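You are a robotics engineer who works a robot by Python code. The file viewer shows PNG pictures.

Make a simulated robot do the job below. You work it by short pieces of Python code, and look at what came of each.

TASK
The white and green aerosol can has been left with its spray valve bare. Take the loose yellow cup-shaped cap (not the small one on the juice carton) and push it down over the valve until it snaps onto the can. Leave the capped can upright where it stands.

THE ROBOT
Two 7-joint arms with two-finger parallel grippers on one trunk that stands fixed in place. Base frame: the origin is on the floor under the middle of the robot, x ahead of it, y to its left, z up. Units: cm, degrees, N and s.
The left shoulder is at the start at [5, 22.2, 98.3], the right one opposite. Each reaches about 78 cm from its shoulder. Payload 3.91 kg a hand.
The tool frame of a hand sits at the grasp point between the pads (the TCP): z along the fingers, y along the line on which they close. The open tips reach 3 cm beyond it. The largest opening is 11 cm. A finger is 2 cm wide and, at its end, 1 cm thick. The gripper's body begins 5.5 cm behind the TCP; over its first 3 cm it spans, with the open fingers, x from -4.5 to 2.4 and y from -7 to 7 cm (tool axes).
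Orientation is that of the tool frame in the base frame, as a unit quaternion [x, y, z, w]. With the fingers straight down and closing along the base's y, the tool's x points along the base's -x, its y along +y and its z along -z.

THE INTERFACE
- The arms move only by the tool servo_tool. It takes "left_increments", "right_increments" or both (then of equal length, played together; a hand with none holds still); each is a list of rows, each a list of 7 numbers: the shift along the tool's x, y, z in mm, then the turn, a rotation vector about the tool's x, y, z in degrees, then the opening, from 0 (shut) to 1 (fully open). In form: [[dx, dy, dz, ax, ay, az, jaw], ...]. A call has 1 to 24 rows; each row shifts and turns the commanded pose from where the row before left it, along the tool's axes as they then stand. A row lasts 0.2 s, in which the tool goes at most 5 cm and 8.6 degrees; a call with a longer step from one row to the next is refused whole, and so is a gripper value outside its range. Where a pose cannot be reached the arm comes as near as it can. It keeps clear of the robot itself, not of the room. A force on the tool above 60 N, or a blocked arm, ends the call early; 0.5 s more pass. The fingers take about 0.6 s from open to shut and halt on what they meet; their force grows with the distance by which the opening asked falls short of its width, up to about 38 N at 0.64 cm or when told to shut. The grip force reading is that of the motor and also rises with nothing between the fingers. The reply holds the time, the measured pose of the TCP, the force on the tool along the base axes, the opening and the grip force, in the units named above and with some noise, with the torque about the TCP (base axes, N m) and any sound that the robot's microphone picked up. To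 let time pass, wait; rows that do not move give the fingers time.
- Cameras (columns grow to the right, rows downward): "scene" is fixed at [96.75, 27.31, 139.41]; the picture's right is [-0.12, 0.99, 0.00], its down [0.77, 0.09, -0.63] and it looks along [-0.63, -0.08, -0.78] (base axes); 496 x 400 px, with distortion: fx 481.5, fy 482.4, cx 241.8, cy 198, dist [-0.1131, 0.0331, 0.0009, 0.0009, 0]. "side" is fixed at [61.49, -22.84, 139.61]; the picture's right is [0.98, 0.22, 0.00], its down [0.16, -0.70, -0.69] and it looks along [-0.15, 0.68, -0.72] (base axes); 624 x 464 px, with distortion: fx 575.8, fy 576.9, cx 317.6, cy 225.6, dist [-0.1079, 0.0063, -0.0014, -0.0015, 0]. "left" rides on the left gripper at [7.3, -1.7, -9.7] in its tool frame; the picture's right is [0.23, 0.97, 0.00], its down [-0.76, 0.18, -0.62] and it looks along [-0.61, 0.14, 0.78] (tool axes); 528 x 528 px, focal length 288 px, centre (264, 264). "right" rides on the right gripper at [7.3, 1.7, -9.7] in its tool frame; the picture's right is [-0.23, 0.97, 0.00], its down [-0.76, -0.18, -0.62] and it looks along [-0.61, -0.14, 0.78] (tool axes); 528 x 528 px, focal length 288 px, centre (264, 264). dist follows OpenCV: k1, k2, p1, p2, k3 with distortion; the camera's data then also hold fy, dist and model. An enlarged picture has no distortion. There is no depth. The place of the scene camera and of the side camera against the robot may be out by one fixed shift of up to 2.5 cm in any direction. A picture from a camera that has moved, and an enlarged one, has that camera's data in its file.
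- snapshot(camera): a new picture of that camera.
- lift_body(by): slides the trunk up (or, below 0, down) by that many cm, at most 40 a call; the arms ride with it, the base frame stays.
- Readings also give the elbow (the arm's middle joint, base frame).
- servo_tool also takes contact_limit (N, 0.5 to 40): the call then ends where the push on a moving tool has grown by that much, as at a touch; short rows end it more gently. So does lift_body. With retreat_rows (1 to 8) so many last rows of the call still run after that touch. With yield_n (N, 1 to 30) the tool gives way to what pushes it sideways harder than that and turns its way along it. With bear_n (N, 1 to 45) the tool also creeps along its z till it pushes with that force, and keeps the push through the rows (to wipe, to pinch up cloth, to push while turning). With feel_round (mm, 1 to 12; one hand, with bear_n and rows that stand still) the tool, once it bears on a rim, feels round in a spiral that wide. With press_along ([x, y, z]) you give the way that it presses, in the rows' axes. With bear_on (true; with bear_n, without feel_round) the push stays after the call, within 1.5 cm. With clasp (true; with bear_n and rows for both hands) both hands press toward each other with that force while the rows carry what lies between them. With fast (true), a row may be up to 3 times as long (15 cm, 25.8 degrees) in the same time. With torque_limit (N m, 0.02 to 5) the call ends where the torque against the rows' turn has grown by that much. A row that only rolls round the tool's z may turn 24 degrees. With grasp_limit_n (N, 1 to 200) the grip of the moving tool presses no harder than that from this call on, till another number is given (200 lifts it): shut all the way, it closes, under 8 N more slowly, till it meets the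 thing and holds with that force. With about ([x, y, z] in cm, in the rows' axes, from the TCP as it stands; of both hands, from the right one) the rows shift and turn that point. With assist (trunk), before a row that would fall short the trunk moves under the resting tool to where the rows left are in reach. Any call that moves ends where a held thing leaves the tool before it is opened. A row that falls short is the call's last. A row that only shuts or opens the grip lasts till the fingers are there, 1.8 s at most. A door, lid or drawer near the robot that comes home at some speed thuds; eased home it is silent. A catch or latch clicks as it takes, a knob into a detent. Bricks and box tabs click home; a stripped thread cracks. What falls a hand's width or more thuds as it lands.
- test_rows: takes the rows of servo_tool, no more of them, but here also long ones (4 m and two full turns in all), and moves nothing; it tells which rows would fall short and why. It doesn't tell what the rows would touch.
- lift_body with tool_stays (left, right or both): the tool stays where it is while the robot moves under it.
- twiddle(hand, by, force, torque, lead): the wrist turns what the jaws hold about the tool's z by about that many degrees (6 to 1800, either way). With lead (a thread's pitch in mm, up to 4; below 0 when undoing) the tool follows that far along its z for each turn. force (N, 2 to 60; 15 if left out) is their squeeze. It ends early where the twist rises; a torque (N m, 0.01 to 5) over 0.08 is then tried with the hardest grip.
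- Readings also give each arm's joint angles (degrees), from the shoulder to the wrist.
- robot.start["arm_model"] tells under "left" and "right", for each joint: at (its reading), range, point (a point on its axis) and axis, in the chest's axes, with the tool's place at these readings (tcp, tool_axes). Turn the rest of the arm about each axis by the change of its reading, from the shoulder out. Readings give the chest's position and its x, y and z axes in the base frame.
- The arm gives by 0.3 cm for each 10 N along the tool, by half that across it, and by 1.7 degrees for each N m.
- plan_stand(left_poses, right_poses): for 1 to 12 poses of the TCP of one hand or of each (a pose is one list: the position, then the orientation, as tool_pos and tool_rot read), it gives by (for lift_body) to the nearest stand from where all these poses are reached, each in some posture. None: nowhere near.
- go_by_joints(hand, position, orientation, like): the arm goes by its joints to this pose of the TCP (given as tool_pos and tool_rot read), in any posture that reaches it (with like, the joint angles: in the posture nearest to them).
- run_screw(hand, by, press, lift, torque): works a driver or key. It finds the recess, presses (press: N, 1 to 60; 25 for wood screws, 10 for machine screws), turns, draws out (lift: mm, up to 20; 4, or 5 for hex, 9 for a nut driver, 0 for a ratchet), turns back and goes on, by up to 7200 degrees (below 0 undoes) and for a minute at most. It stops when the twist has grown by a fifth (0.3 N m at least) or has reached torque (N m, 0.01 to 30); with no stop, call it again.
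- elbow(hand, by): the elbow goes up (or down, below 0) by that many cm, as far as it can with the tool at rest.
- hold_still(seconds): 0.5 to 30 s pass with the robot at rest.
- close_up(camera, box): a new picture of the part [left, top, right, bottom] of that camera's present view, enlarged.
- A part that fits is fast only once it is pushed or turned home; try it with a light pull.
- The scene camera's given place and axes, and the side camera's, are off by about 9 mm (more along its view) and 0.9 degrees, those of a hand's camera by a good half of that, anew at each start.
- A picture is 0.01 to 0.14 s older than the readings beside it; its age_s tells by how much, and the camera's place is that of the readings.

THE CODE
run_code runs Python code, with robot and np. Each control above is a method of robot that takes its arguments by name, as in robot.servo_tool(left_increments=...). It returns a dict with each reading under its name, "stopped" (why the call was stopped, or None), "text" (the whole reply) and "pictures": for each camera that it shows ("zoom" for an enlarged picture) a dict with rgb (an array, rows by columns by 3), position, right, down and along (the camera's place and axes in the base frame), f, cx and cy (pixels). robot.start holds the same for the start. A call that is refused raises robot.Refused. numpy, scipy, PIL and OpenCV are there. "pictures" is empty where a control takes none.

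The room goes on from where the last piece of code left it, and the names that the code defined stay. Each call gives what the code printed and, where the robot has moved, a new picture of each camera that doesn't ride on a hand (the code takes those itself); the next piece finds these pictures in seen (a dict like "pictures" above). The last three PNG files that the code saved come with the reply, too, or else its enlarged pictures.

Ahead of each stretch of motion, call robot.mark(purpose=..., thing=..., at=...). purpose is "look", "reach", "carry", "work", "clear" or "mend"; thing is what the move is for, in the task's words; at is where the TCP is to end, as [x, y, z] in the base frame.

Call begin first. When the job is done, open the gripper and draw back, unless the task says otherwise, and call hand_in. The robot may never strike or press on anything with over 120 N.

Request:
begin()

```text
The code runs in /workdir/runs/start0.
time_s: 0.0
left_tool_pos: [34.7, 35.51, 93.28]
left_tool_rot: [0.0, 1.0, 0.001, 0.0]
left_contact_force: [0.5, 0.2, 0.3]
left_moment: [0.01, 0.01, 0.02]
left_grip_width: 11.02
left_grasp_force: 0.0
left_joint angles: [93.1, 76.6, -65.0, 113.6, 102.7, -115.2, 40.1]
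left_elbow: [13.39, 50.79, 99.64]
right_tool_pos: [40.17, 1.37, 99.71]
right_tool_rot: [0.0, 1.0, 0.0, -0.001]
right_contact_force: [0.0, 0.3, 0.5]
right_moment: [-0.01, -0.03, -0.02]
right_grip_width: 11.02
right_grasp_force: 0.1
right_joint angles: [103.8, 6.6, -67.8, 81.1, -78.9, 115.2, -100.4]
right_elbow: [33.56, -23.83, 106.0]
trunk travel left (down, up): [-22.5, 25.7]
chest position: [-0.08, 0.02, 98.27]
chest axes: [[1.0, -0.0002, 0.0], [0.0002, 1.0, 0.0], [0.0, 0.0, 1.0]]
at 0 s; pictures: scene, side
```

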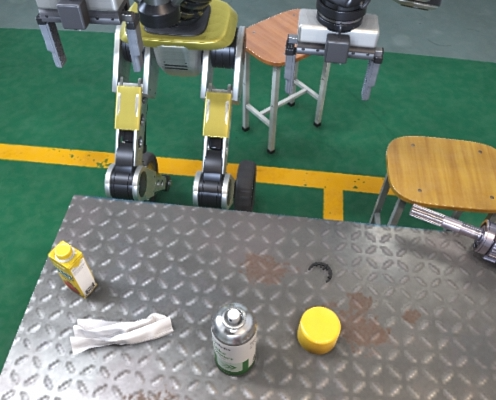

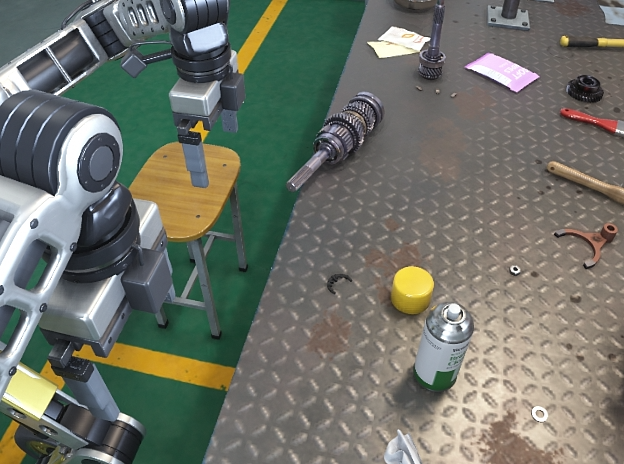

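```python
from PIL import Image
import json
print(robot.start.keys())
for k,v in robot.start['pictures'].items():
    print(k,{a:b for a,b in v.items() if a!='rgb'})
z1=robot.close_up(camera='scene',box=[195,280,355,400])
z2=robot.close_up(camera='side',box=[360,250,520,410])
for z in (z1,z2):
    for k,v in z['pictures'].items():
        print(k,v['rgb'].shape,{a:b for a,b in v.items() if a!='rgb'})
print(z1['text'])
print(robot.start['arm_model'])
```

```text
dict_keys(['stopped', 'text', 'time_s', 'left_tool_pos', 'left_tool_rot', 'left_contact_force', 'left_moment', 'left_grip_width', 'left_grasp_force', 'left_joint angles', 'left_elbow', 'right_tool_pos', 'right_tool_rot', 'right_contact_force', 'right_moment', 'right_grip_width', 'right_grasp_force', 'right_joint angles', 'right_elbow', 'trunk travel left (down, up)', 'chest position', 'chest axes', 'pictures', 'arm_model'])
scene {'position': array([ 96.75,  27.31, 139.41]), 'right': array([-0.1218,  0.9926,  0.    ]), 'down': array([ 0.7697,  0.0945, -0.6314]), 'along': array([-0.6267, -0.0769, -0.7755]), 'f': 481.5, 'cx': 241.8, 'cy': 198.0, 'fy': 482.4, 'dist': array([-0.1131,  0.0331,  0.0009,  0.0009,  0.    ]), 'model': 'radial', 'age_s': 0.064}
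right {'position': array([ 33.16,   2.83, 109.4 ]), 'right': array([0.2287, 0.9735, 0.0011]), 'down': array([ 0.7605, -0.1793,  0.6242]), 'along': array([ 0.6078, -0.1419, -0.7813]), 'f': 288.1, 'cx': 264.0, 'cy': 264.0, 'age_s': 0.036}
left {'position': array([ 27.23,  33.96, 102.93]), 'right': array([-2.272e-01,  9.739e-01, -7.000e-04]), 'down': array([0.7619, 0.1782, 0.6227]), 'along': array([ 0.6065,  0.1409, -0.7824]), 'f': 288.1, 'cx': 264.0, 'cy': 264.0, 'age_s': 0.027}
side {'position': array([ 61.49, -22.84, 139.61]), 'right': array([0.9764, 0.2158, 0.    ]), 'down': array([ 0.1555, -0.7035, -0.6935]), 'along': array([-0.1497,  0.6772, -0.7204]), 'f': 575.8, 'cx': 317.6, 'cy': 225.6, 'fy': 576.9, 'dist': array([-0.1079,  0.0063, -0.0014, -0.0015,  0.    ]), 'model': 'radial', 'age_s': 0.049}
zoom (394, 496, 3) {'position': array([ 96.75,  27.31, 139.41]), 'right': array([-0.1218,  0.9926,  0.    ]), 'down': array([ 0.7697,  0.0945, -0.6314]), 'along': array([-0.6267, -0.0769, -0.7755]), 'f': 1458.7, 'cx': 144.9, 'cy': -240.1, 'age_s': 0.064}
zoom (458, 624, 3) {'position': array([ 61.49, -22.84, 139.61]), 'right': array([0.9764, 0.2158, 0.    ]), 'down': array([ 0.1555, -0.7035, -0.6935]), 'along': array([-0.1497,  0.6772, -0.7204]), 'f': 1599.8, 'cx': -36.5, 'cy': -67.8, 'age_s': 0.049}
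3.03 times; it has an f, cx and cy of its own
{'left': {'at': [93.13, 76.55, -65.04, 113.6, 102.75, -115.17, 40.07], 'range': [[-66.0, 170.0], [-23.0, 147.0], [-147.0, 147.0], [2.0, 144.0], [-164.0, 164.0], [-115.0, 115.0], [-172.0, 172.0]], 'point': [[5.0, 15.78, 0.0], [5.0, 22.22, 0.0], [7.07, 30.91, 0.11], [13.62, 50.75, 1.32], [21.12, 46.99, 5.63], [34.69, 35.58, 13.96], [34.69, 35.58, 8.46]], 'axis': [[0.0, -1.0, 0.0], [-0.0546, 0.0, 0.9985], [-0.2322, -0.9726, -0.0127], [0.4593, -0.0981, -0.8828], [-0.6927, 0.5826, -0.4252], [-0.6437, -0.7653, 0.0001], [0.0001, 0.0, 1.0]], 'slides': [False, False, False, False, False, False, False], 'tcp': [34.68, 35.58, -5.04], 'tool_axes': [[-1.0, -0.0001, 0.0001], [-0.0001, 1.0, 0.0], [-0.0001, 0.0, -1.0]]}, 'right': {'at': [103.84, 6.65, -67.77, 81.07, -78.93, 115.16, -100.36], 'range': [[-66.0, 170.0], [-23.0, 147.0], [-147.0, 147.0], [2.0, 144.0], [-164.0, 164.0], [-115.0, 115.0], [-172.0, 172.0]], 'point': [[5.0, -15.78, 0.0], [5.0, -22.22, 0.0], [13.61, -23.26, 2.12], [33.73, -23.83, 7.86], [37.13, -16.14, 12.12], [40.32, 1.3, 20.45], [40.32, 1.3, 14.95]], 'axis': [[0.0, -1.0, 0.0], [0.2393, 0.0, -0.971], [0.9644, -0.1157, 0.2377], [-0.264, -0.3758, 0.8883], [0.163, 0.8903, 0.4251], [-0.9837, 0.1801, 0.0], [0.0, 0.0, -1.0]], 'slides': [False, False, False, False, False, False, False], 'tcp': [40.32, 1.3, 1.45], 'tool_axes': [[-1.0, 0.0001, 0.0], [0.0001, 1.0, 0.0], [0.0, 0.0, -1.0]]}}
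at 0 s; pictures: 002_zoom.png, 003_zoom.png
```

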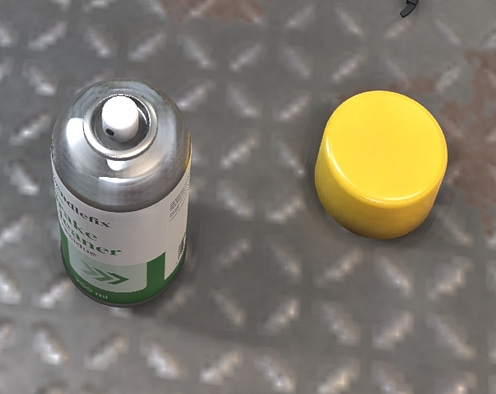

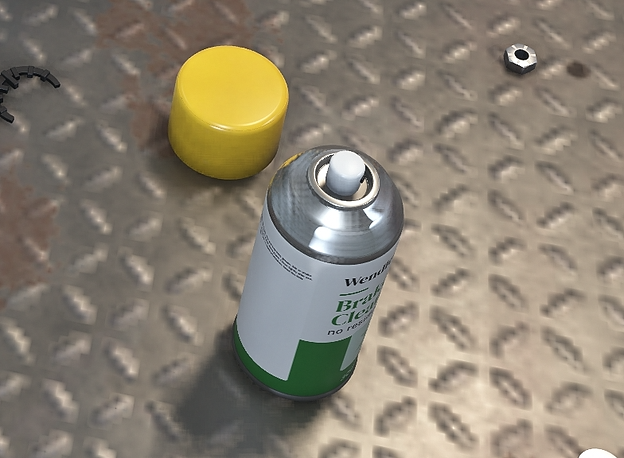

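```python
import cv2, os
P={}
def save(name,p):
    P[name]=p
    Image.fromarray(p['rgb']).save(name+'.png')
for c in ('left','right'):
    s=robot.snapshot(camera=c)
    save('h_'+c+'0',s['pictures'][c])
    print({a:b for a,b in s['pictures'][c].items() if a!='rgb'})
P['z_scene']=z1['pictures']['zoom'];P['z_side']=z2['pictures']['zoom']
```

```text
{'position': array([ 27.23,  33.96, 102.93]), 'right': array([-2.272e-01,  9.739e-01, -7.000e-04]), 'down': array([0.7619, 0.1782, 0.6227]), 'along': array([ 0.6065,  0.1409, -0.7824]), 'f': 288.1, 'cx': 264.0, 'cy': 264.0, 'age_s': 0.027}
{'position': array([ 33.16,   2.83, 109.4 ]), 'right': array([0.2287, 0.9735, 0.0011]), 'down': array([ 0.7605, -0.1793,  0.6242]), 'along': array([ 0.6078, -0.1419, -0.7813]), 'f': 288.1, 'cx': 264.0, 'cy': 264.0, 'age_s': 0.036}
at 0 s; pictures: h_left0.png, h_right0.png
```

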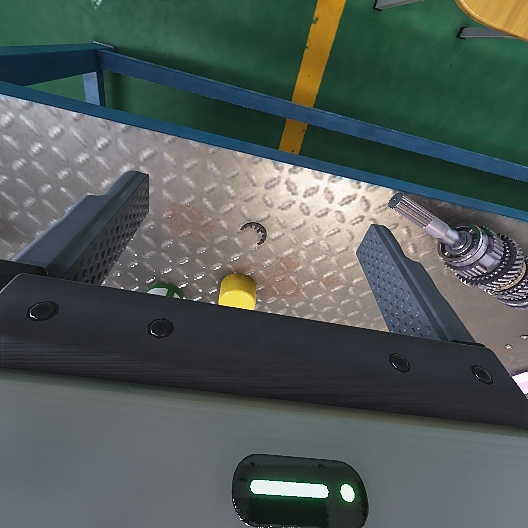

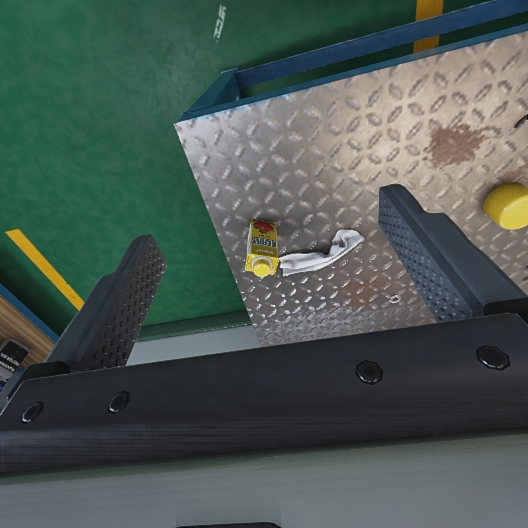

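```python
def ray(p,u,v):
    fx=p['f'];fy=p.get('fy',fx)
    if 'dist' in p and p['dist'] is not None:
        K=np.array([[fx,0,p['cx']],[0,fy,p['cy']],[0,0,1.]])
        x,y=cv2.undistortPoints(np.array([[[u,v]]],float),K,np.array(p['dist'],float))[0,0]
    else:
        x,y=(u-p['cx'])/fx,(v-p['cy'])/fy
    d=np.array(p['along'])+x*np.array(p['right'])+y*np.array(p['down'])
    return np.array(p['position'],float),d/np.linalg.norm(d)
def proj(p,X):
    X=np.atleast_2d(X)-np.array(p['position'])
    c=np.stack([X@p['right'],X@p['down'],X@p['along']],1)
    x=c[:,0]/c[:,2];y=c[:,1]/c[:,2]
    if 'dist' in p:
        k1,k2,p1,p2,k3=p['dist'];r2=x*x+y*y;g=1+k1*r2+k2*r2**2+k3*r2**3
        x,y=x*g+2*p1*x*y+p2*(r2+2*x*x),y*g+p1*(r2+2*y*y)+2*p2*x*y
    return np.stack([p['f']*x+p['cx'],p.get('fy',p['f'])*y+p['cy']],1)
def tri(*obs):
    A=np.zeros((3,3));b=np.zeros(3);R=[]
    for p,u,v in obs:
        o,d=ray(p,u,v);M=np.eye(3)-np.outer(d,d);A+=M;b+=M@o;R.append((o,M))
    X=np.linalg.solve(A,b)
    return X.round(2),[round(float(np.linalg.norm(M@(X-o))),2) for o,M in R]
def onz(p,u,v,z):
    o,d=ray(p,u,v);return o+d*(z-o[2])/d[2]
a=P['z_scene'];b=P['z_side'];S0=robot.start['pictures']
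print('nozzle top',tri((a,120,110),(b,347,163)))
print('cap top',tri((a,385,146),(b,232,83)))
print('clip',tri((S0['scene'],319,264),(S0['side'],339,276)),tri((S0['scene'],319,264),(S0['side'],339,276),(P['h_left0'],258,225)))
print('shaft tip',tri((S0['scene'],413,211),(S0['side'],292,186)),tri((S0['scene'],413,211),(S0['side'],292,186),(P['h_left0'],394,200)))
print('cap', tri((a,385,146),(b,232,83),(P['h_right0'],526,208)))
for n,(c,box) in {'sc_can':('scene',[195,295,275,385]),'sc_cap':('scene',[285,295,355,365]),'sd_can':('side',[395,295,495,400]),'sd_cap':('side',[372,255,452,325])}.items():
    z=robot.close_up(camera=c,box=box)['pictures']['zoom'];P[n]=z
    print(n,z['f'],z['cx'],z['cy'],z['rgb'].shape)
im=Image.new('RGB',(1120,464*2))
for i,n in enumerate(['sc_can','sd_can','sc_cap','sd_cap']):
    im.paste(Image.fromarray(P[n]['rgb']),((i%2)*496,(i//2)*464))
im.save('m.png')
```

```text
nozzle top (array([69.  , 22.64, 80.42]), [0.27, 0.27])
cap top (array([63.9 , 35.49, 69.04]), [0.24, 0.24])
clip (array([52.  , 35.11, 67.44]), [0.36, 0.36]) (array([50.58, 37.03, 64.43]), [1.59, 1.32, 1.41])
shaft tip (array([40.02, 51.99, 69.68]), [0.36, 0.36]) (array([39.55, 52.83, 69.19]), [0.54, 0.7, 0.83])
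cap (array([63.49, 36.29, 68.84]), [0.63, 0.89, 1.39])
sc_can 2050.2 277.6 -414.2 (394, 496, 3)
sc_cap 2618.2 -183.4 -528.9 (394, 496, 3)
sd_can 2429.5 -235.4 -293.6 (458, 624, 3)
sd_cap 3724.3 -303.7 -190.3 (458, 624, 3)
at 0 s; pictures: m.png
```

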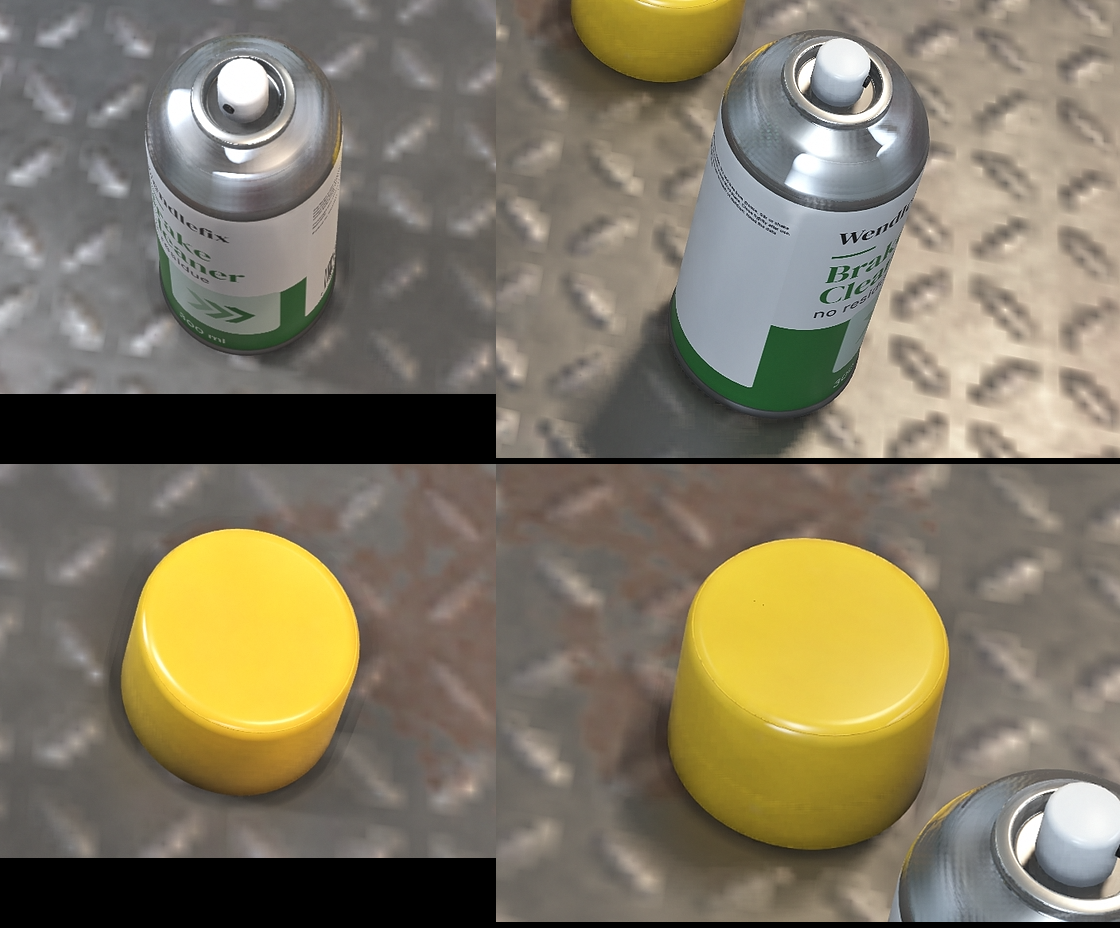

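```python
for n,(c,box) in {'L_cap':('left',[200,205,310,315]),'R_cap':('right',[418,110,528,240]),'sc_clip':('scene',[280,235,360,305]),'sd_clip':('side',[300,245,380,315]),
  'sc_hand':('scene',[270,0,400,110]),'sd_hand':('side',[140,70,270,200]),'sc_handR':('scene',[20,0,160,90]),'sd_handR':('side',[20,310,160,450])}.items():
    z=robot.close_up(camera=c,box=box)['pictures']['zoom'];P[n]=z
    print(n,z['f'],z['cx'],z['cy'],z['rgb'].shape)
def mosaic(names,fn,W=624,H=528,cols=2):
    im=Image.new('RGB',(W*cols,H*((len(names)+cols-1)//cols)))
    for i,n in enumerate(names):
        im.paste(Image.fromarray(P[n]['rgb'] if isinstance(n,str) else n),((i%cols)*W,(i//cols)*H))
    im.save(fn)
mosaic(['L_cap','R_cap','sc_clip','sd_clip'],'m.png')
mosaic(['sc_hand','sd_hand','sc_handR','sd_handR'],'m2.png')
```

```text
L_cap 1382.9 307.2 283.2 (528, 528, 3)
R_cap 1170.1 -544.2 625.5 (528, 528, 3)
sc_clip 2672.3 -189.9 -205.3 (394, 496, 3)
sd_clip 3756.9 164.8 -126.5 (458, 624, 3)
sc_hand 1639.6 -77.8 694.5 (394, 496, 3)
sd_hand 1996.0 707.3 546.9 (458, 624, 3)
sc_handR 1599.4 770.2 710.1 (394, 496, 3)
sd_handR 1754.3 1029.7 -259.5 (458, 624, 3)
at 0 s; pictures: m.png, m2.png
```

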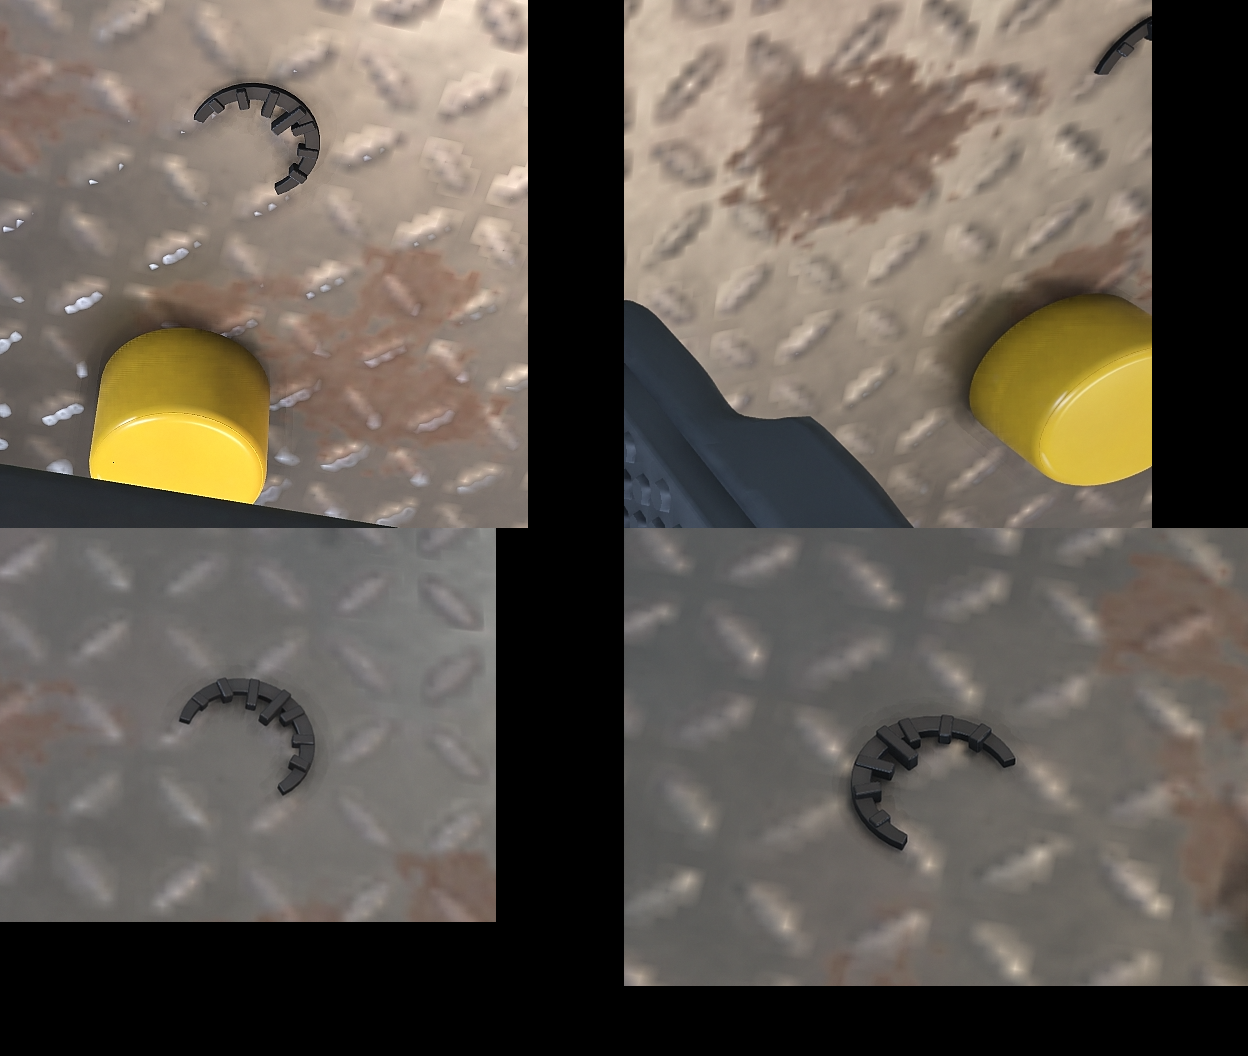

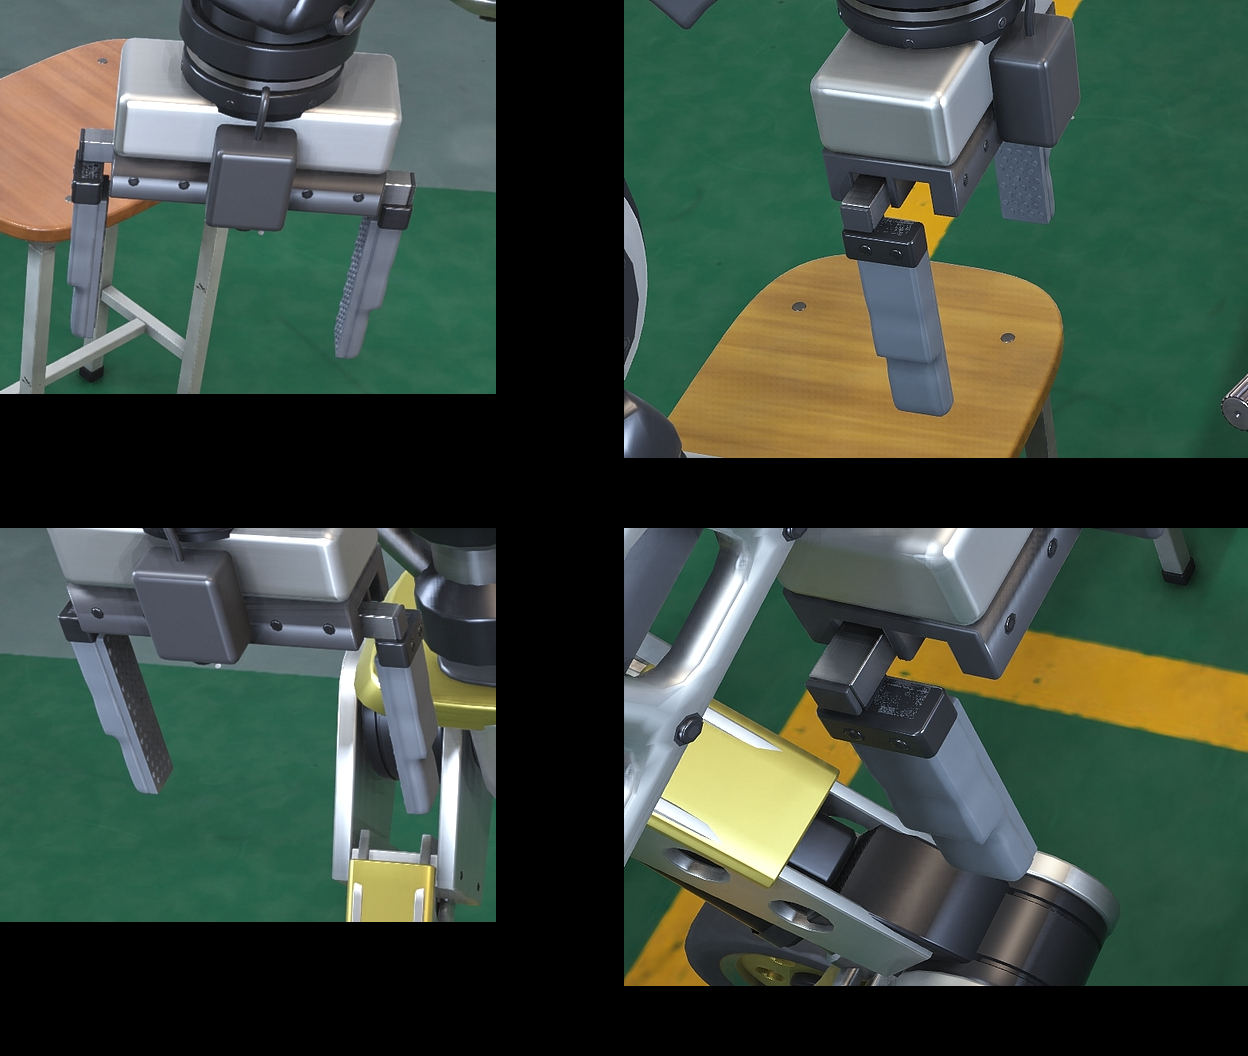

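```python
from scipy.spatial.transform import Rotation as Ro
from scipy.optimize import least_squares
st=robot.start
def T(r,h):
    return np.array(r[h+'_tool_pos']),Ro.from_quat(r[h+'_tool_rot']).as_matrix()
pl,Rl=T(st,'left');pr,Rr=T(st,'right')
def W(h,x): 
    p,R=T(st,h);return p+R@np.array(x)
known=[('sc_hand',W('left',[-1,-6,3]),(82,337)),('sc_hand',W('left',[-1,6,3]),(346,357)),
 ('sc_handR',W('right',[-1,-6,3]),(147,793-528)),('sc_handR',W('right',[-1,6,3]),(418,812-528)),
 ('sd_hand',W('left',[0,-6.5,3]),(920-624,413)),('sd_hand',W('left',[0,5.5,3]),(1025-624,220)),
 ('sd_handR',W('right',[0,-6.5,3]),(997-624,872-528))]
for n,X,uv in known: print(n,proj(P[n],X).round(0),uv, ((np.array(uv)-proj(P[n],X)[0])/P[n]['f']*np.dot(X-P[n]['position'],P[n]['along'])).round(2))
e1=[('L_cap',198,120),('R_cap',1101-624,73),('sc_clip',184,720-528),('sd_clip',903-624,845-528)]
e2=[('L_cap',279,190),('sc_clip',283,791-528),('sd_clip',1010-624,762-528)]
for e in (e1,e2):
    print(tri(*[(P[n],u,v) for n,u,v in e]),tri(*[(P[n],u,v) for n,u,v in e[-2:]]))
print(tri(*[(P[n],u,v) for n,u,v in e1[:2]]))
```

```text
sc_hand [[129. 356.]] (82, 337) [-2.2  -0.86]
sc_hand [[391. 376.]] (346, 357) [-2.08 -0.86]
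sc_handR [[204. 282.]] (147, 265) [-2.5  -0.75]
sc_handR [[470. 303.]] (418, 284) [-2.28 -0.8 ]
sd_hand [[307. 375.]] (296, 413) [-0.42  1.42]
sd_hand [[409. 188.]] (401, 220) [-0.33  1.33]
sd_handR [[383. 272.]] (373, 344) [-0.25  1.88]
(array([51.51, 34.82, 64.4 ]), [1.09, 0.96, 1.03, 1.14]) (array([51.68, 33.61, 64.7 ]), [0.41, 0.41])
(array([53.57, 37.88, 63.82]), [1.24, 0.94, 0.75]) (array([53.83, 36.81, 64.64]), [0.4, 0.4])
(array([51.73, 35.98, 64.19]), [0.27, 0.27])
at 0 s; pictures: none, as the robot has not moved
```

```python
CAM={}
for n in P:
    CAM[n]='scene' if n.startswith('sc_') or n=='z_scene' else 'side' if n.startswith('sd_') or n=='z_side' else 'left' if n.startswith('L_') or n=='h_left0' else 'right'
def corr(p,c):
    # c: 3 shift in camera axes (right,down,along), 3 rotation in camera axes (deg)
    A=np.stack([p['right'],p['down'],p['along']],1)
    U,_,Vt=np.linalg.svd(A);A=U@Vt
    q=dict(p);q['position']=np.array(p['position'])+A@c[:3]
    B=A@Ro.from_rotvec(np.radians(c[3:6])).as_matrix()
    q['right'],q['down'],q['along']=B[:,0],B[:,1],B[:,2]
    return q
cams=['scene','side','left','right']
def getcam(x,n):
    i=cams.index(CAM[n]);q=corr(P[n],x[3+6*i:9+6*i])
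    if i<2:q['position']=q['position']+x[:3]
    return q
def yellow(rgb):
    h=cv2.cvtColor(rgb,cv2.COLOR_RGB2HSV)
    return ((h[...,0]>18)&(h[...,0]<36)&(h[...,1]>150)&(h[...,2]>45)).astype(np.uint8)
def outline(n,keep=None,step=6):
    m=yellow(P[n]['rgb']);m=cv2.morphologyEx(m,cv2.MORPH_OPEN,np.ones((3,3)))
    cs,_=cv2.findContours(m,cv2.RETR_EXTERNAL,cv2.CHAIN_APPROX_NONE)
    c=max(cs,key=cv2.contourArea)[:,0].astype(float)[::step]
    H,Wd=m.shape
    c=c[(c[:,0]>2)&(c[:,1]>2)&(c[:,0]<Wd-3)&(c[:,1]<H-3)]
    if keep: c=c[keep(c[:,0],c[:,1])]
    return c
th=np.linspace(0,2*np.pi,90,endpoint=False)
def revolve(c,prof,R=np.eye(3)):
    return np.concatenate([np.stack([r*np.cos(th),r*np.sin(th),0*th+z],1) for r,z in prof])@R.T+np.array(c)
from scipy.spatial import ConvexHull
def hulld(uv,pts):
    h=ConvexHull(uv);return (pts@h.equations[:,:2].T+h.equations[:,2]).max(1)
def capprof(r,h,rt=None,f=0.35):
    rt=r if rt is None else rt
    return [(r,0)]+[(rt-f+f*np.cos(a),h-f+f*np.sin(a)) for a in np.linspace(0,np.pi/2,4)]
OUT={'sc_cap':outline('sc_cap'),'sd_cap':outline('sd_cap',lambda u,v:~((u>400)&(v>300))),'L_cap':outline('L_cap',lambda u,v:v<460+u*0.16),'R_cap':outline('R_cap')}
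pts=[e1,e2,[('sc_can',242,74),('sd_can',844-496,56)]]
def res(x):
    r=[x[:3]/1.5]
    for i in range(4):
        s=1 if i<2 else .55
        r.append(x[3+6*i:9+6*i]/(s*np.array([.45,.45,.8,.5,.5,.5])))
    for n,X,uv in known:
        q=getcam(x,n);r.append((proj(q,X)[0]-uv)/(q['f']*0.12/70))
    k=27
    for e in pts:
        X=x[k:k+3];k+=3
        for n,u,v in e:
            q=getcam(x,n);r.append((proj(q,X)[0]-(u,v))/2.5)
    c=x[k:k+3];rr,hh,rt=x[k+3:k+6]
    M=revolve(c,capprof(rr,hh,rt))
    for n,o in OUT.items():
        r.append((hulld(proj(getcam(x,n),M),o)+0.5)/4)
    r.append([(x[29]-0.3-c[2])/0.15,(x[32]-0.3-c[2])/0.15])
    return np.concatenate(r)
x0=np.r_[np.zeros(27),51.7,36,64.4,53.8,39,64.4,69,24.6,80.4,64,37.5,64,3.3,4.8,3.3]
s=least_squares(res,x0);x=s.x
np.set_printoptions(suppress=True,precision=2,linewidth=150)
print(s.cost,x[:3]);print(x[3:27].reshape(4,6));print(x[27:36].reshape(3,3),x[36:])
print(np.sqrt(np.diag(np.linalg.inv(s.jac.T@s.jac)))[27:])
XC=x.copy()
```

```text
3878.4639913252245 [-1.54  0.86 -2.75]
[[ 0.11  0.62 -1.39  0.65  0.85 -0.  ]
 [-0.89  0.08  0.59  2.06  1.46  0.38]
 [ 0.03  0.09  1.7  -0.38 -0.14  0.47]
 [-3.16  1.09 -5.87 -0.06 -0.33 -0.53]]
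[[51.12 36.22 64.98]
 [53.53 39.1  65.13]
 [68.06 24.86 79.69]] [63.3  37.61 64.71  2.99  5.19  2.69]
[0.13 0.12 0.22 0.13 0.13 0.23 0.13 0.13 0.2  0.13 0.12 0.22 0.02 0.05 0.02]
at 0 s; pictures: none, as the robot has not moved
```

```python
def draw(n,sets):
    im=P[n]['rgb'].copy()
    for pts_,col in sets:
        for u,v in pts_: cv2.circle(im,(int(round(u)),int(round(v))),1,col,-1)
    return im
M=revolve(x[36:39],capprof(*x[39:42]))
mosaic([draw(n,[(OUT[n],(255,0,0)),(proj(getcam(x,n),M)[::2],(0,0,255))]) for n in OUT],'m.png')
```

```text
at 0 s; pictures: m.png
```

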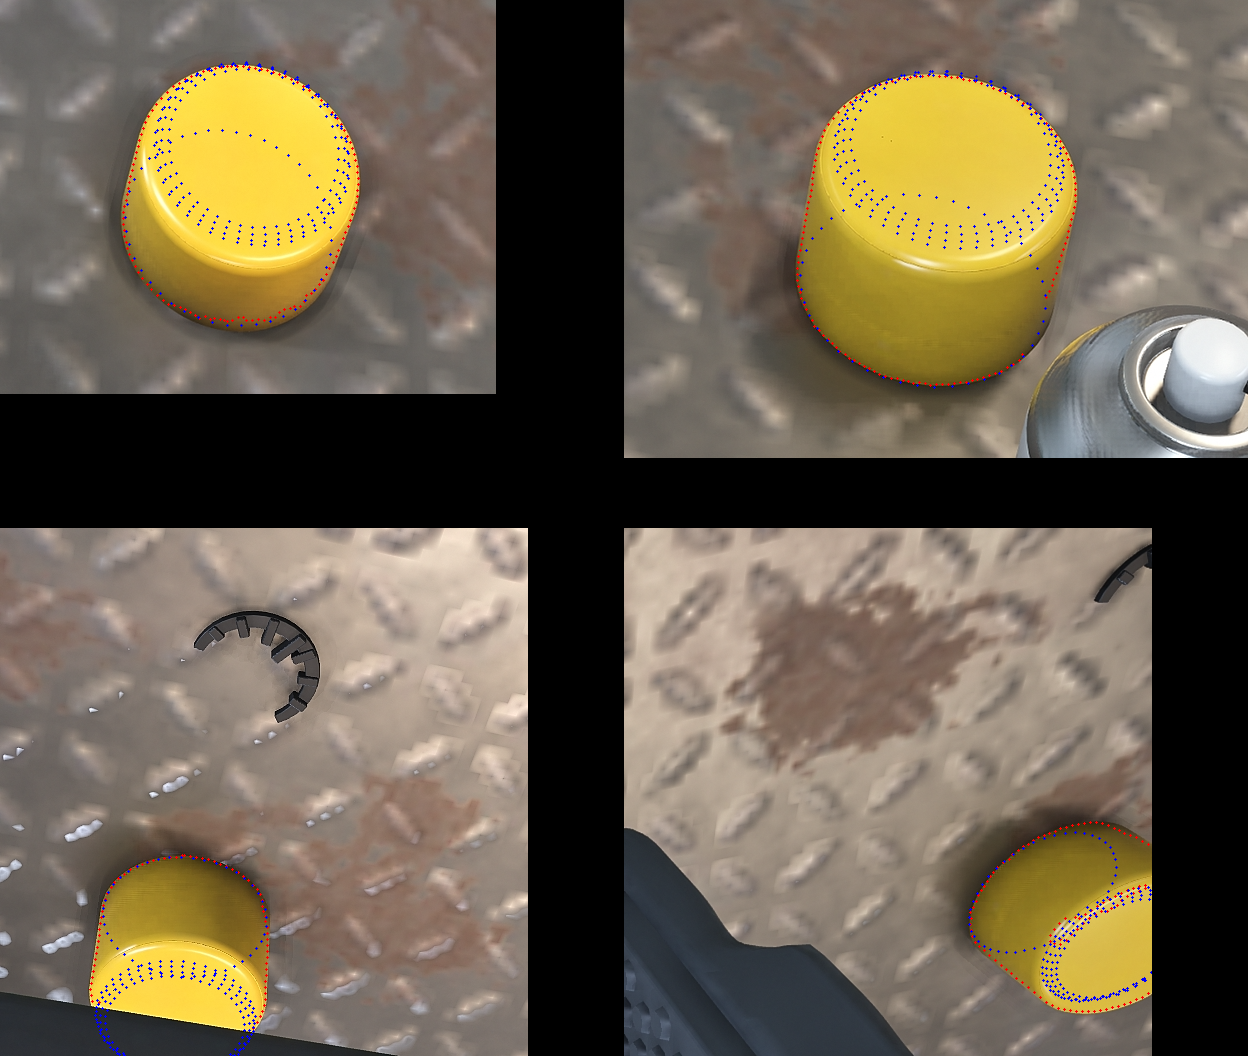

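```python
def outline(n,keep=None,step=6,smin=120):
    h=cv2.cvtColor(P[n]['rgb'],cv2.COLOR_RGB2HSV)
    m=((h[...,0]>16)&(h[...,0]<36)&(h[...,1]>smin)&(h[...,2]>35)).astype(np.uint8)
    m=cv2.morphologyEx(m,cv2.MORPH_OPEN,np.ones((3,3)))
    cs,_=cv2.findContours(m,cv2.RETR_EXTERNAL,cv2.CHAIN_APPROX_NONE)
    c=max(cs,key=cv2.contourArea)[:,0].astype(float)
    c=c[hulld(c,c)>-1.5][::step]
    H,Wd=m.shape
    c=c[(c[:,0]>2)&(c[:,1]>2)&(c[:,0]<Wd-3)&(c[:,1]<H-3)]
    if keep: c=c[keep(c[:,0],c[:,1])]
    return c
OUT={'sc_cap':outline('sc_cap',smin=110),'sd_cap':outline('sd_cap',lambda u,v:~((u>400)&(v>250))),'L_cap':outline('L_cap',lambda u,v:v<460+u*0.16,smin=140),'R_cap':outline('R_cap',smin=140)}
s=least_squares(res,x0,loss='soft_l1');x=s.x
print(s.cost,x[:3]);print(x[3:27].reshape(4,6));print(x[27:36].reshape(3,3),x[36:])
XC=x.copy()
M=revolve(x[36:39],capprof(*x[39:42]))
mosaic([draw(n,[(OUT[n],(255,0,0)),(proj(getcam(x,n),M)[::2],(0,0,255))]) for n in OUT],'m.png')
zt=x[38];cc=x[33:35]
prof=[(3.25,0),(3.25,12.3),(1.65,14.6),(0.75,16.2)]
Mc=revolve([*cc,zt],prof)
mosaic([draw(n,[(proj(getcam(x,n),Mc),(255,0,0))]) for n in ('sc_can','sd_can')],'m2.png')
```

```text
10.23210882415582 [-0.7   1.42 -0.49]
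[[ 0.06  0.29 -0.28 -0.4   0.42  0.28]
 [-0.36 -0.08  0.04  0.48  0.57  0.24]
 [ 0.04  0.05 -0.17 -0.01  0.05 -0.01]
 [-0.14 -0.13 -0.17  0.1  -0.02 -0.28]]
[[51.56 36.   64.06]
 [53.74 39.19 64.01]
 [68.78 24.72 79.94]] [63.82 37.72 63.85  3.23  4.53  3.2 ]
at 0 s; pictures: m.png, m2.png
```

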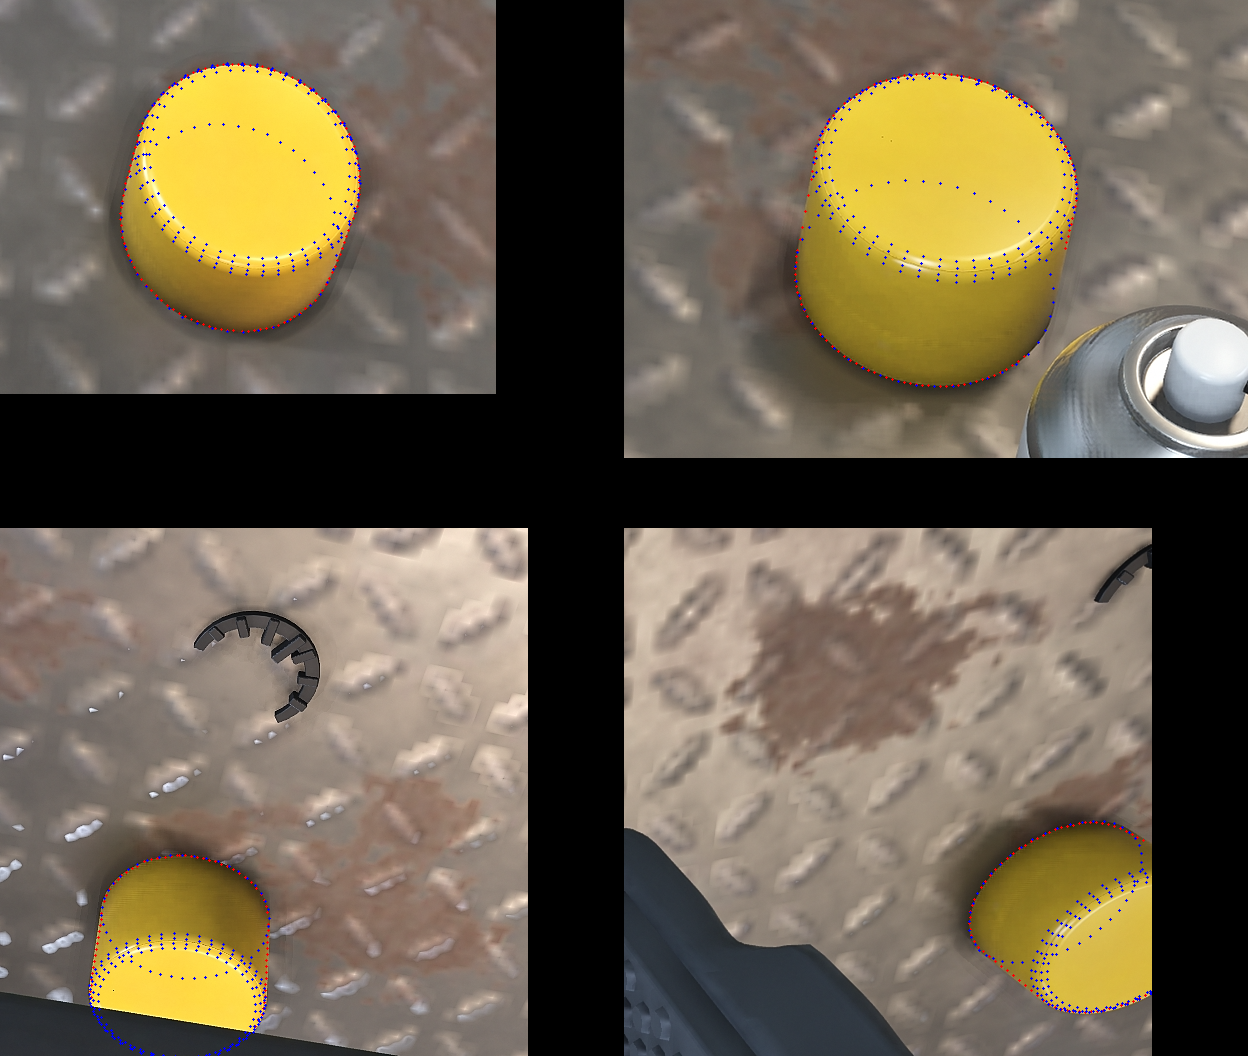

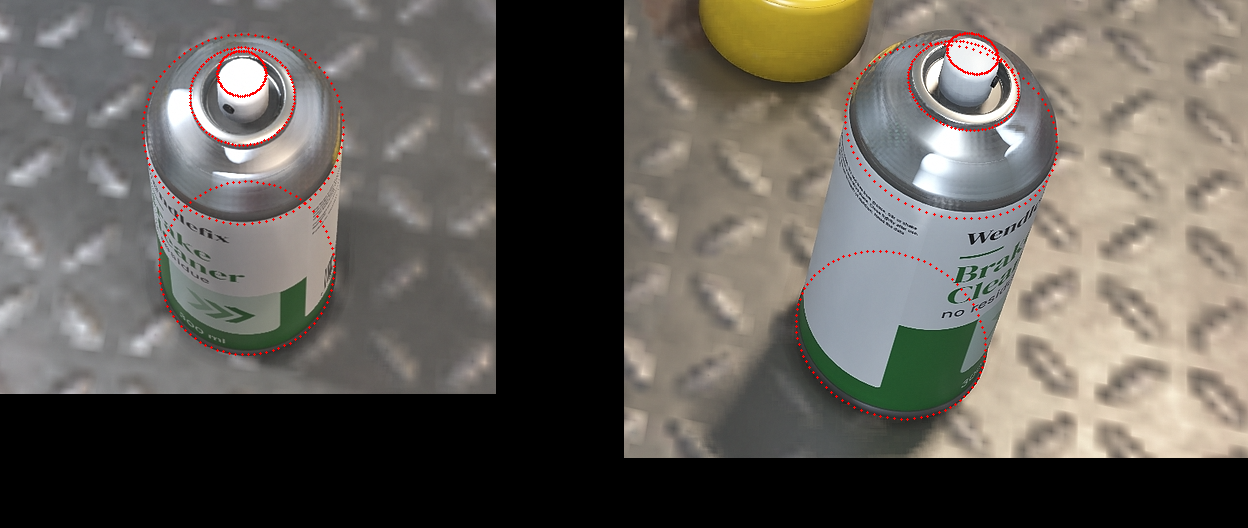

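```python
RD=Ro.from_quat([0,1,0,0]).as_matrix()
last=st
def rows_path(p0,R0,ptsl,R1,jaw):
    # ptsl: list of absolute positions; orientation blends to R1
    n=len(ptsl);rv=Ro.from_matrix(R0.T@R1).as_rotvec()/n
    out=[];p=np.array(p0,float);R=R0.copy()
    jaw=np.broadcast_to(jaw,(n,))
    for q,j in zip(ptsl,jaw):
        d=R.T@(np.array(q)-p)*10
        out.append([*map(float,d),*map(float,np.degrees(rv)),float(j)])
        p=np.array(q,float);R=R@Ro.from_rotvec(rv).as_matrix()
    return out
def ease(n):
    t=np.arange(1,n+1)/n;return (1-np.cos(np.pi*t))/2
def bez(ctrl,n):
    ctrl=np.array(ctrl,float)
    def f(t):
        c=ctrl.copy()
        while len(c)>1:c=c[:-1]*(1-t)+c[1:]*t
        return c[0]
    ts=np.linspace(0,1,300);C=np.array([f(t) for t in ts]);L=np.r_[0,np.cumsum(np.linalg.norm(np.diff(C,axis=0),axis=1))]
    return [f(np.interp(e*L[-1],L,ts)) for e in ease(n)]
def show(r):
    for k in ('stopped','time_s','left_tool_pos','left_tool_rot','left_contact_force','left_moment','left_grip_width','left_grasp_force','left_joint angles','left_elbow','chest position'): print(k,r.get(k))
goal=np.array([63.8,37.7,75.5])
path=bez([pl,[52,37.3,90],[63.5,37.7,84],goal],14)
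rows=rows_path(pl,Rl,path,RD,np.linspace(1,0.88,14))
print(robot.test_rows(left_increments=rows)['text'])
rest=[[0,0,75,0,0,0,.88],[0,0,-150,0,0,0,.6],[-50,-130,0,0,0,0,.6],[0,0,35,0,0,0,.6]]
print(robot.test_rows(left_increments=rows+rest)['text'])
```

```text
left hand would fall short: row 11, 12, 14 (row 11: joint 4 at its end (1 is at the shoulder); short by 2.1 cm and 0.0 degrees; no clear posture reaches the last pose from here; it does with the tool turned by [21.0, -21.0, 0.0] degrees about the base axes; with assist the robot looks for a place from which the rows are in reach)
left hand would fall short: row 11, 12, 13, 14, 15, 16, 17, 18 (row 11: joint 4 at its end (1 is at the shoulder); short by 2.1 cm and 0.0 degrees; no clear posture reaches the last pose from here; it does with the tool turned by [0.0, -30.0, 0.0] degrees about the base axes; with assist the robot looks for a place from which the rows are in reach)
at 0 s; pictures: scene, side
```

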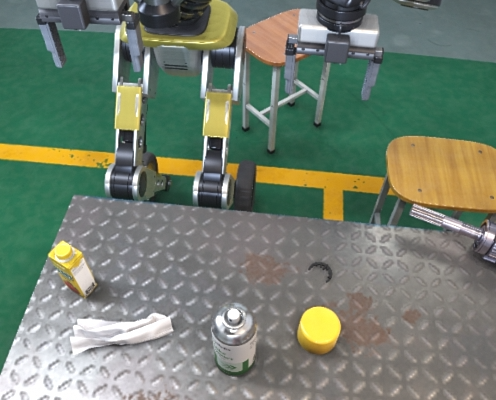

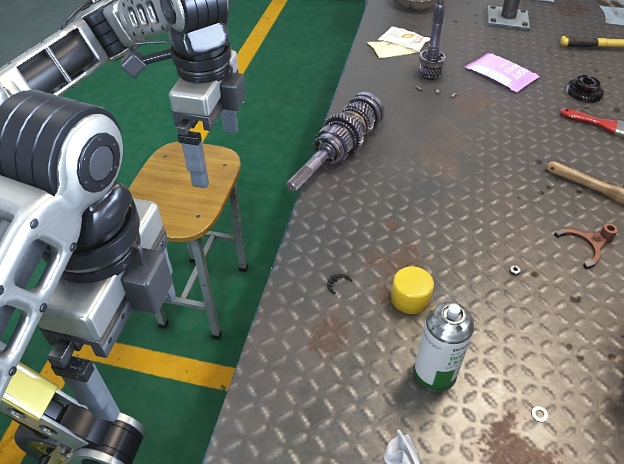

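```python
RG=Ro.from_euler('y',-30,degrees=True).as_matrix()@RD
print(RG)
zt=63.85
grasp=np.array([63.82,37.72,zt+2.9])-1.2*RG[:,2]
pre=grasp-8*RG[:,2]
print(grasp,pre)
def rows_abs(p0,R0,ptsl,R1,jaw,fr=None):
    n=len(ptsl);rv=Ro.from_matrix(R0.T@R1).as_rotvec()
    fr=ease(n) if fr is None else fr
    out=[];p=np.array(p0,float);R=R0.copy();f0=0
    for q,j,f in zip(ptsl,np.broadcast_to(jaw,(n,)),fr):
        d=R.T@(np.array(q)-p)*10;w=rv*(f-f0);f0=f
        out.append([*map(float,d),*map(float,np.degrees(w)),float(j)])
        p=np.array(q,float);R=R@Ro.from_rotvec(w).as_matrix()
    return out
path=bez([pl,[46,37,90],pre-7*RG[:,2],pre],13)
rows=rows_abs(pl,Rl,path,RG,np.linspace(1,0.88,13))
off=np.array([68.8-63.82,24.72-37.72,0])
rest=rows_abs(pre,RG,[grasp,grasp+[0,0,18],grasp+off+[0,0,18],grasp+off+[0,0,11]],RG,0.6)
print(np.round(rows,1))
print(robot.test_rows(left_increments=rows+rest)['text'])
```

```text
[[-0.87  0.    0.5 ]
 [ 0.    1.    0.  ]
 [-0.5   0.   -0.87]]
[63.22 37.72 67.79] [59.22 37.72 74.72]
[[ -4.3   0.6   1.3   0.   -0.4  -0.    1. ]
 [-12.7   1.6   4.2   0.   -1.3  -0.    1. ]
 [-19.8   2.5   8.2   0.   -2.1  -0.    1. ]
 [-24.9   3.   13.3   0.   -2.7  -0.    1. ]
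 [-27.4   3.2  19.2   0.   -3.2  -0.    1. ]
 [-27.    3.1  24.8   0.   -3.5  -0.    1. ]
 [-24.2   2.7  29.1   0.   -3.6  -0.    0.9]
 [-19.4   2.2  31.2   0.   -3.5  -0.    0.9]
 [-13.8   1.6  30.6   0.   -3.2  -0.    0.9]
 [ -8.3   1.   27.1   0.   -2.7  -0.    0.9]
 [ -3.9   0.5  21.2   0.   -2.1  -0.    0.9]
 [ -1.1   0.1  13.4   0.   -1.3  -0.    0.9]
 [ -0.1   0.    4.6   0.   -0.4  -0.    0.9]]
every row is in reach
at 0 s; pictures: scene, side
```

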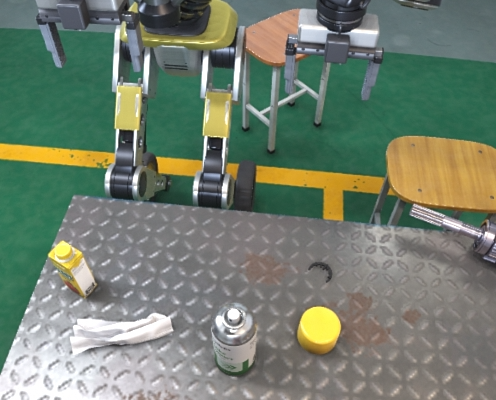

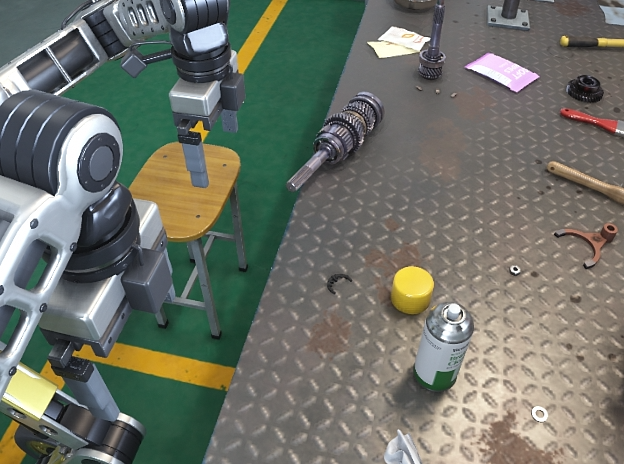

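```python
robot.mark(purpose='reach',thing='yellow cap',at=[float(v) for v in pre])
r1=robot.servo_tool(left_increments=rows);show(r1)
s=robot.snapshot(camera='left');P['L_1']=s['pictures']['left'];CAM['L_1']='left'
def zoom(n,c,box):
    P[n]=robot.close_up(camera=c,box=[int(b) for b in box])['pictures']['zoom'];CAM[n]=c
def zoomat(n,c,X,half):
    p=robot.snapshot(camera=c)['pictures'][c];P['_t']=p;CAM['_t']=c
    u,v=proj(getcam(XC,'_t'),X)[0];H,Wd=p['rgb'].shape[:2]
    zoom(n,c,[max(0,u-half),max(0,v-half),min(Wd,u+half),min(H,v+half)])
zoomat('L_cap1','left',[63.82,37.72,66.2],75)
zoomat('sc_1','scene',[62,37.7,71],60)
zoomat('sd_1','side',[62,37.7,71],70)
mosaic(['L_1','L_cap1','sc_1','sd_1'],'m.png')
```

```text
stopped None
time_s 3.2
left_tool_pos [59.13, 37.75, 74.72]
left_tool_rot [-0.001, 0.966, -0.001, 0.26]
left_contact_force [0.5, 0.2, 0.2]
left_moment [0.0, -0.01, 0.01]
left_grip_width 9.69
left_grasp_force 0.1
left_joint angles [70.4, 56.8, -73.7, 78.9, 67.8, -59.8, 24.2]
left_elbow [22.15, 46.18, 92.66]
chest position [-0.08, 0.01, 98.21]
at 3 s; pictures: scene, side, m.png
```

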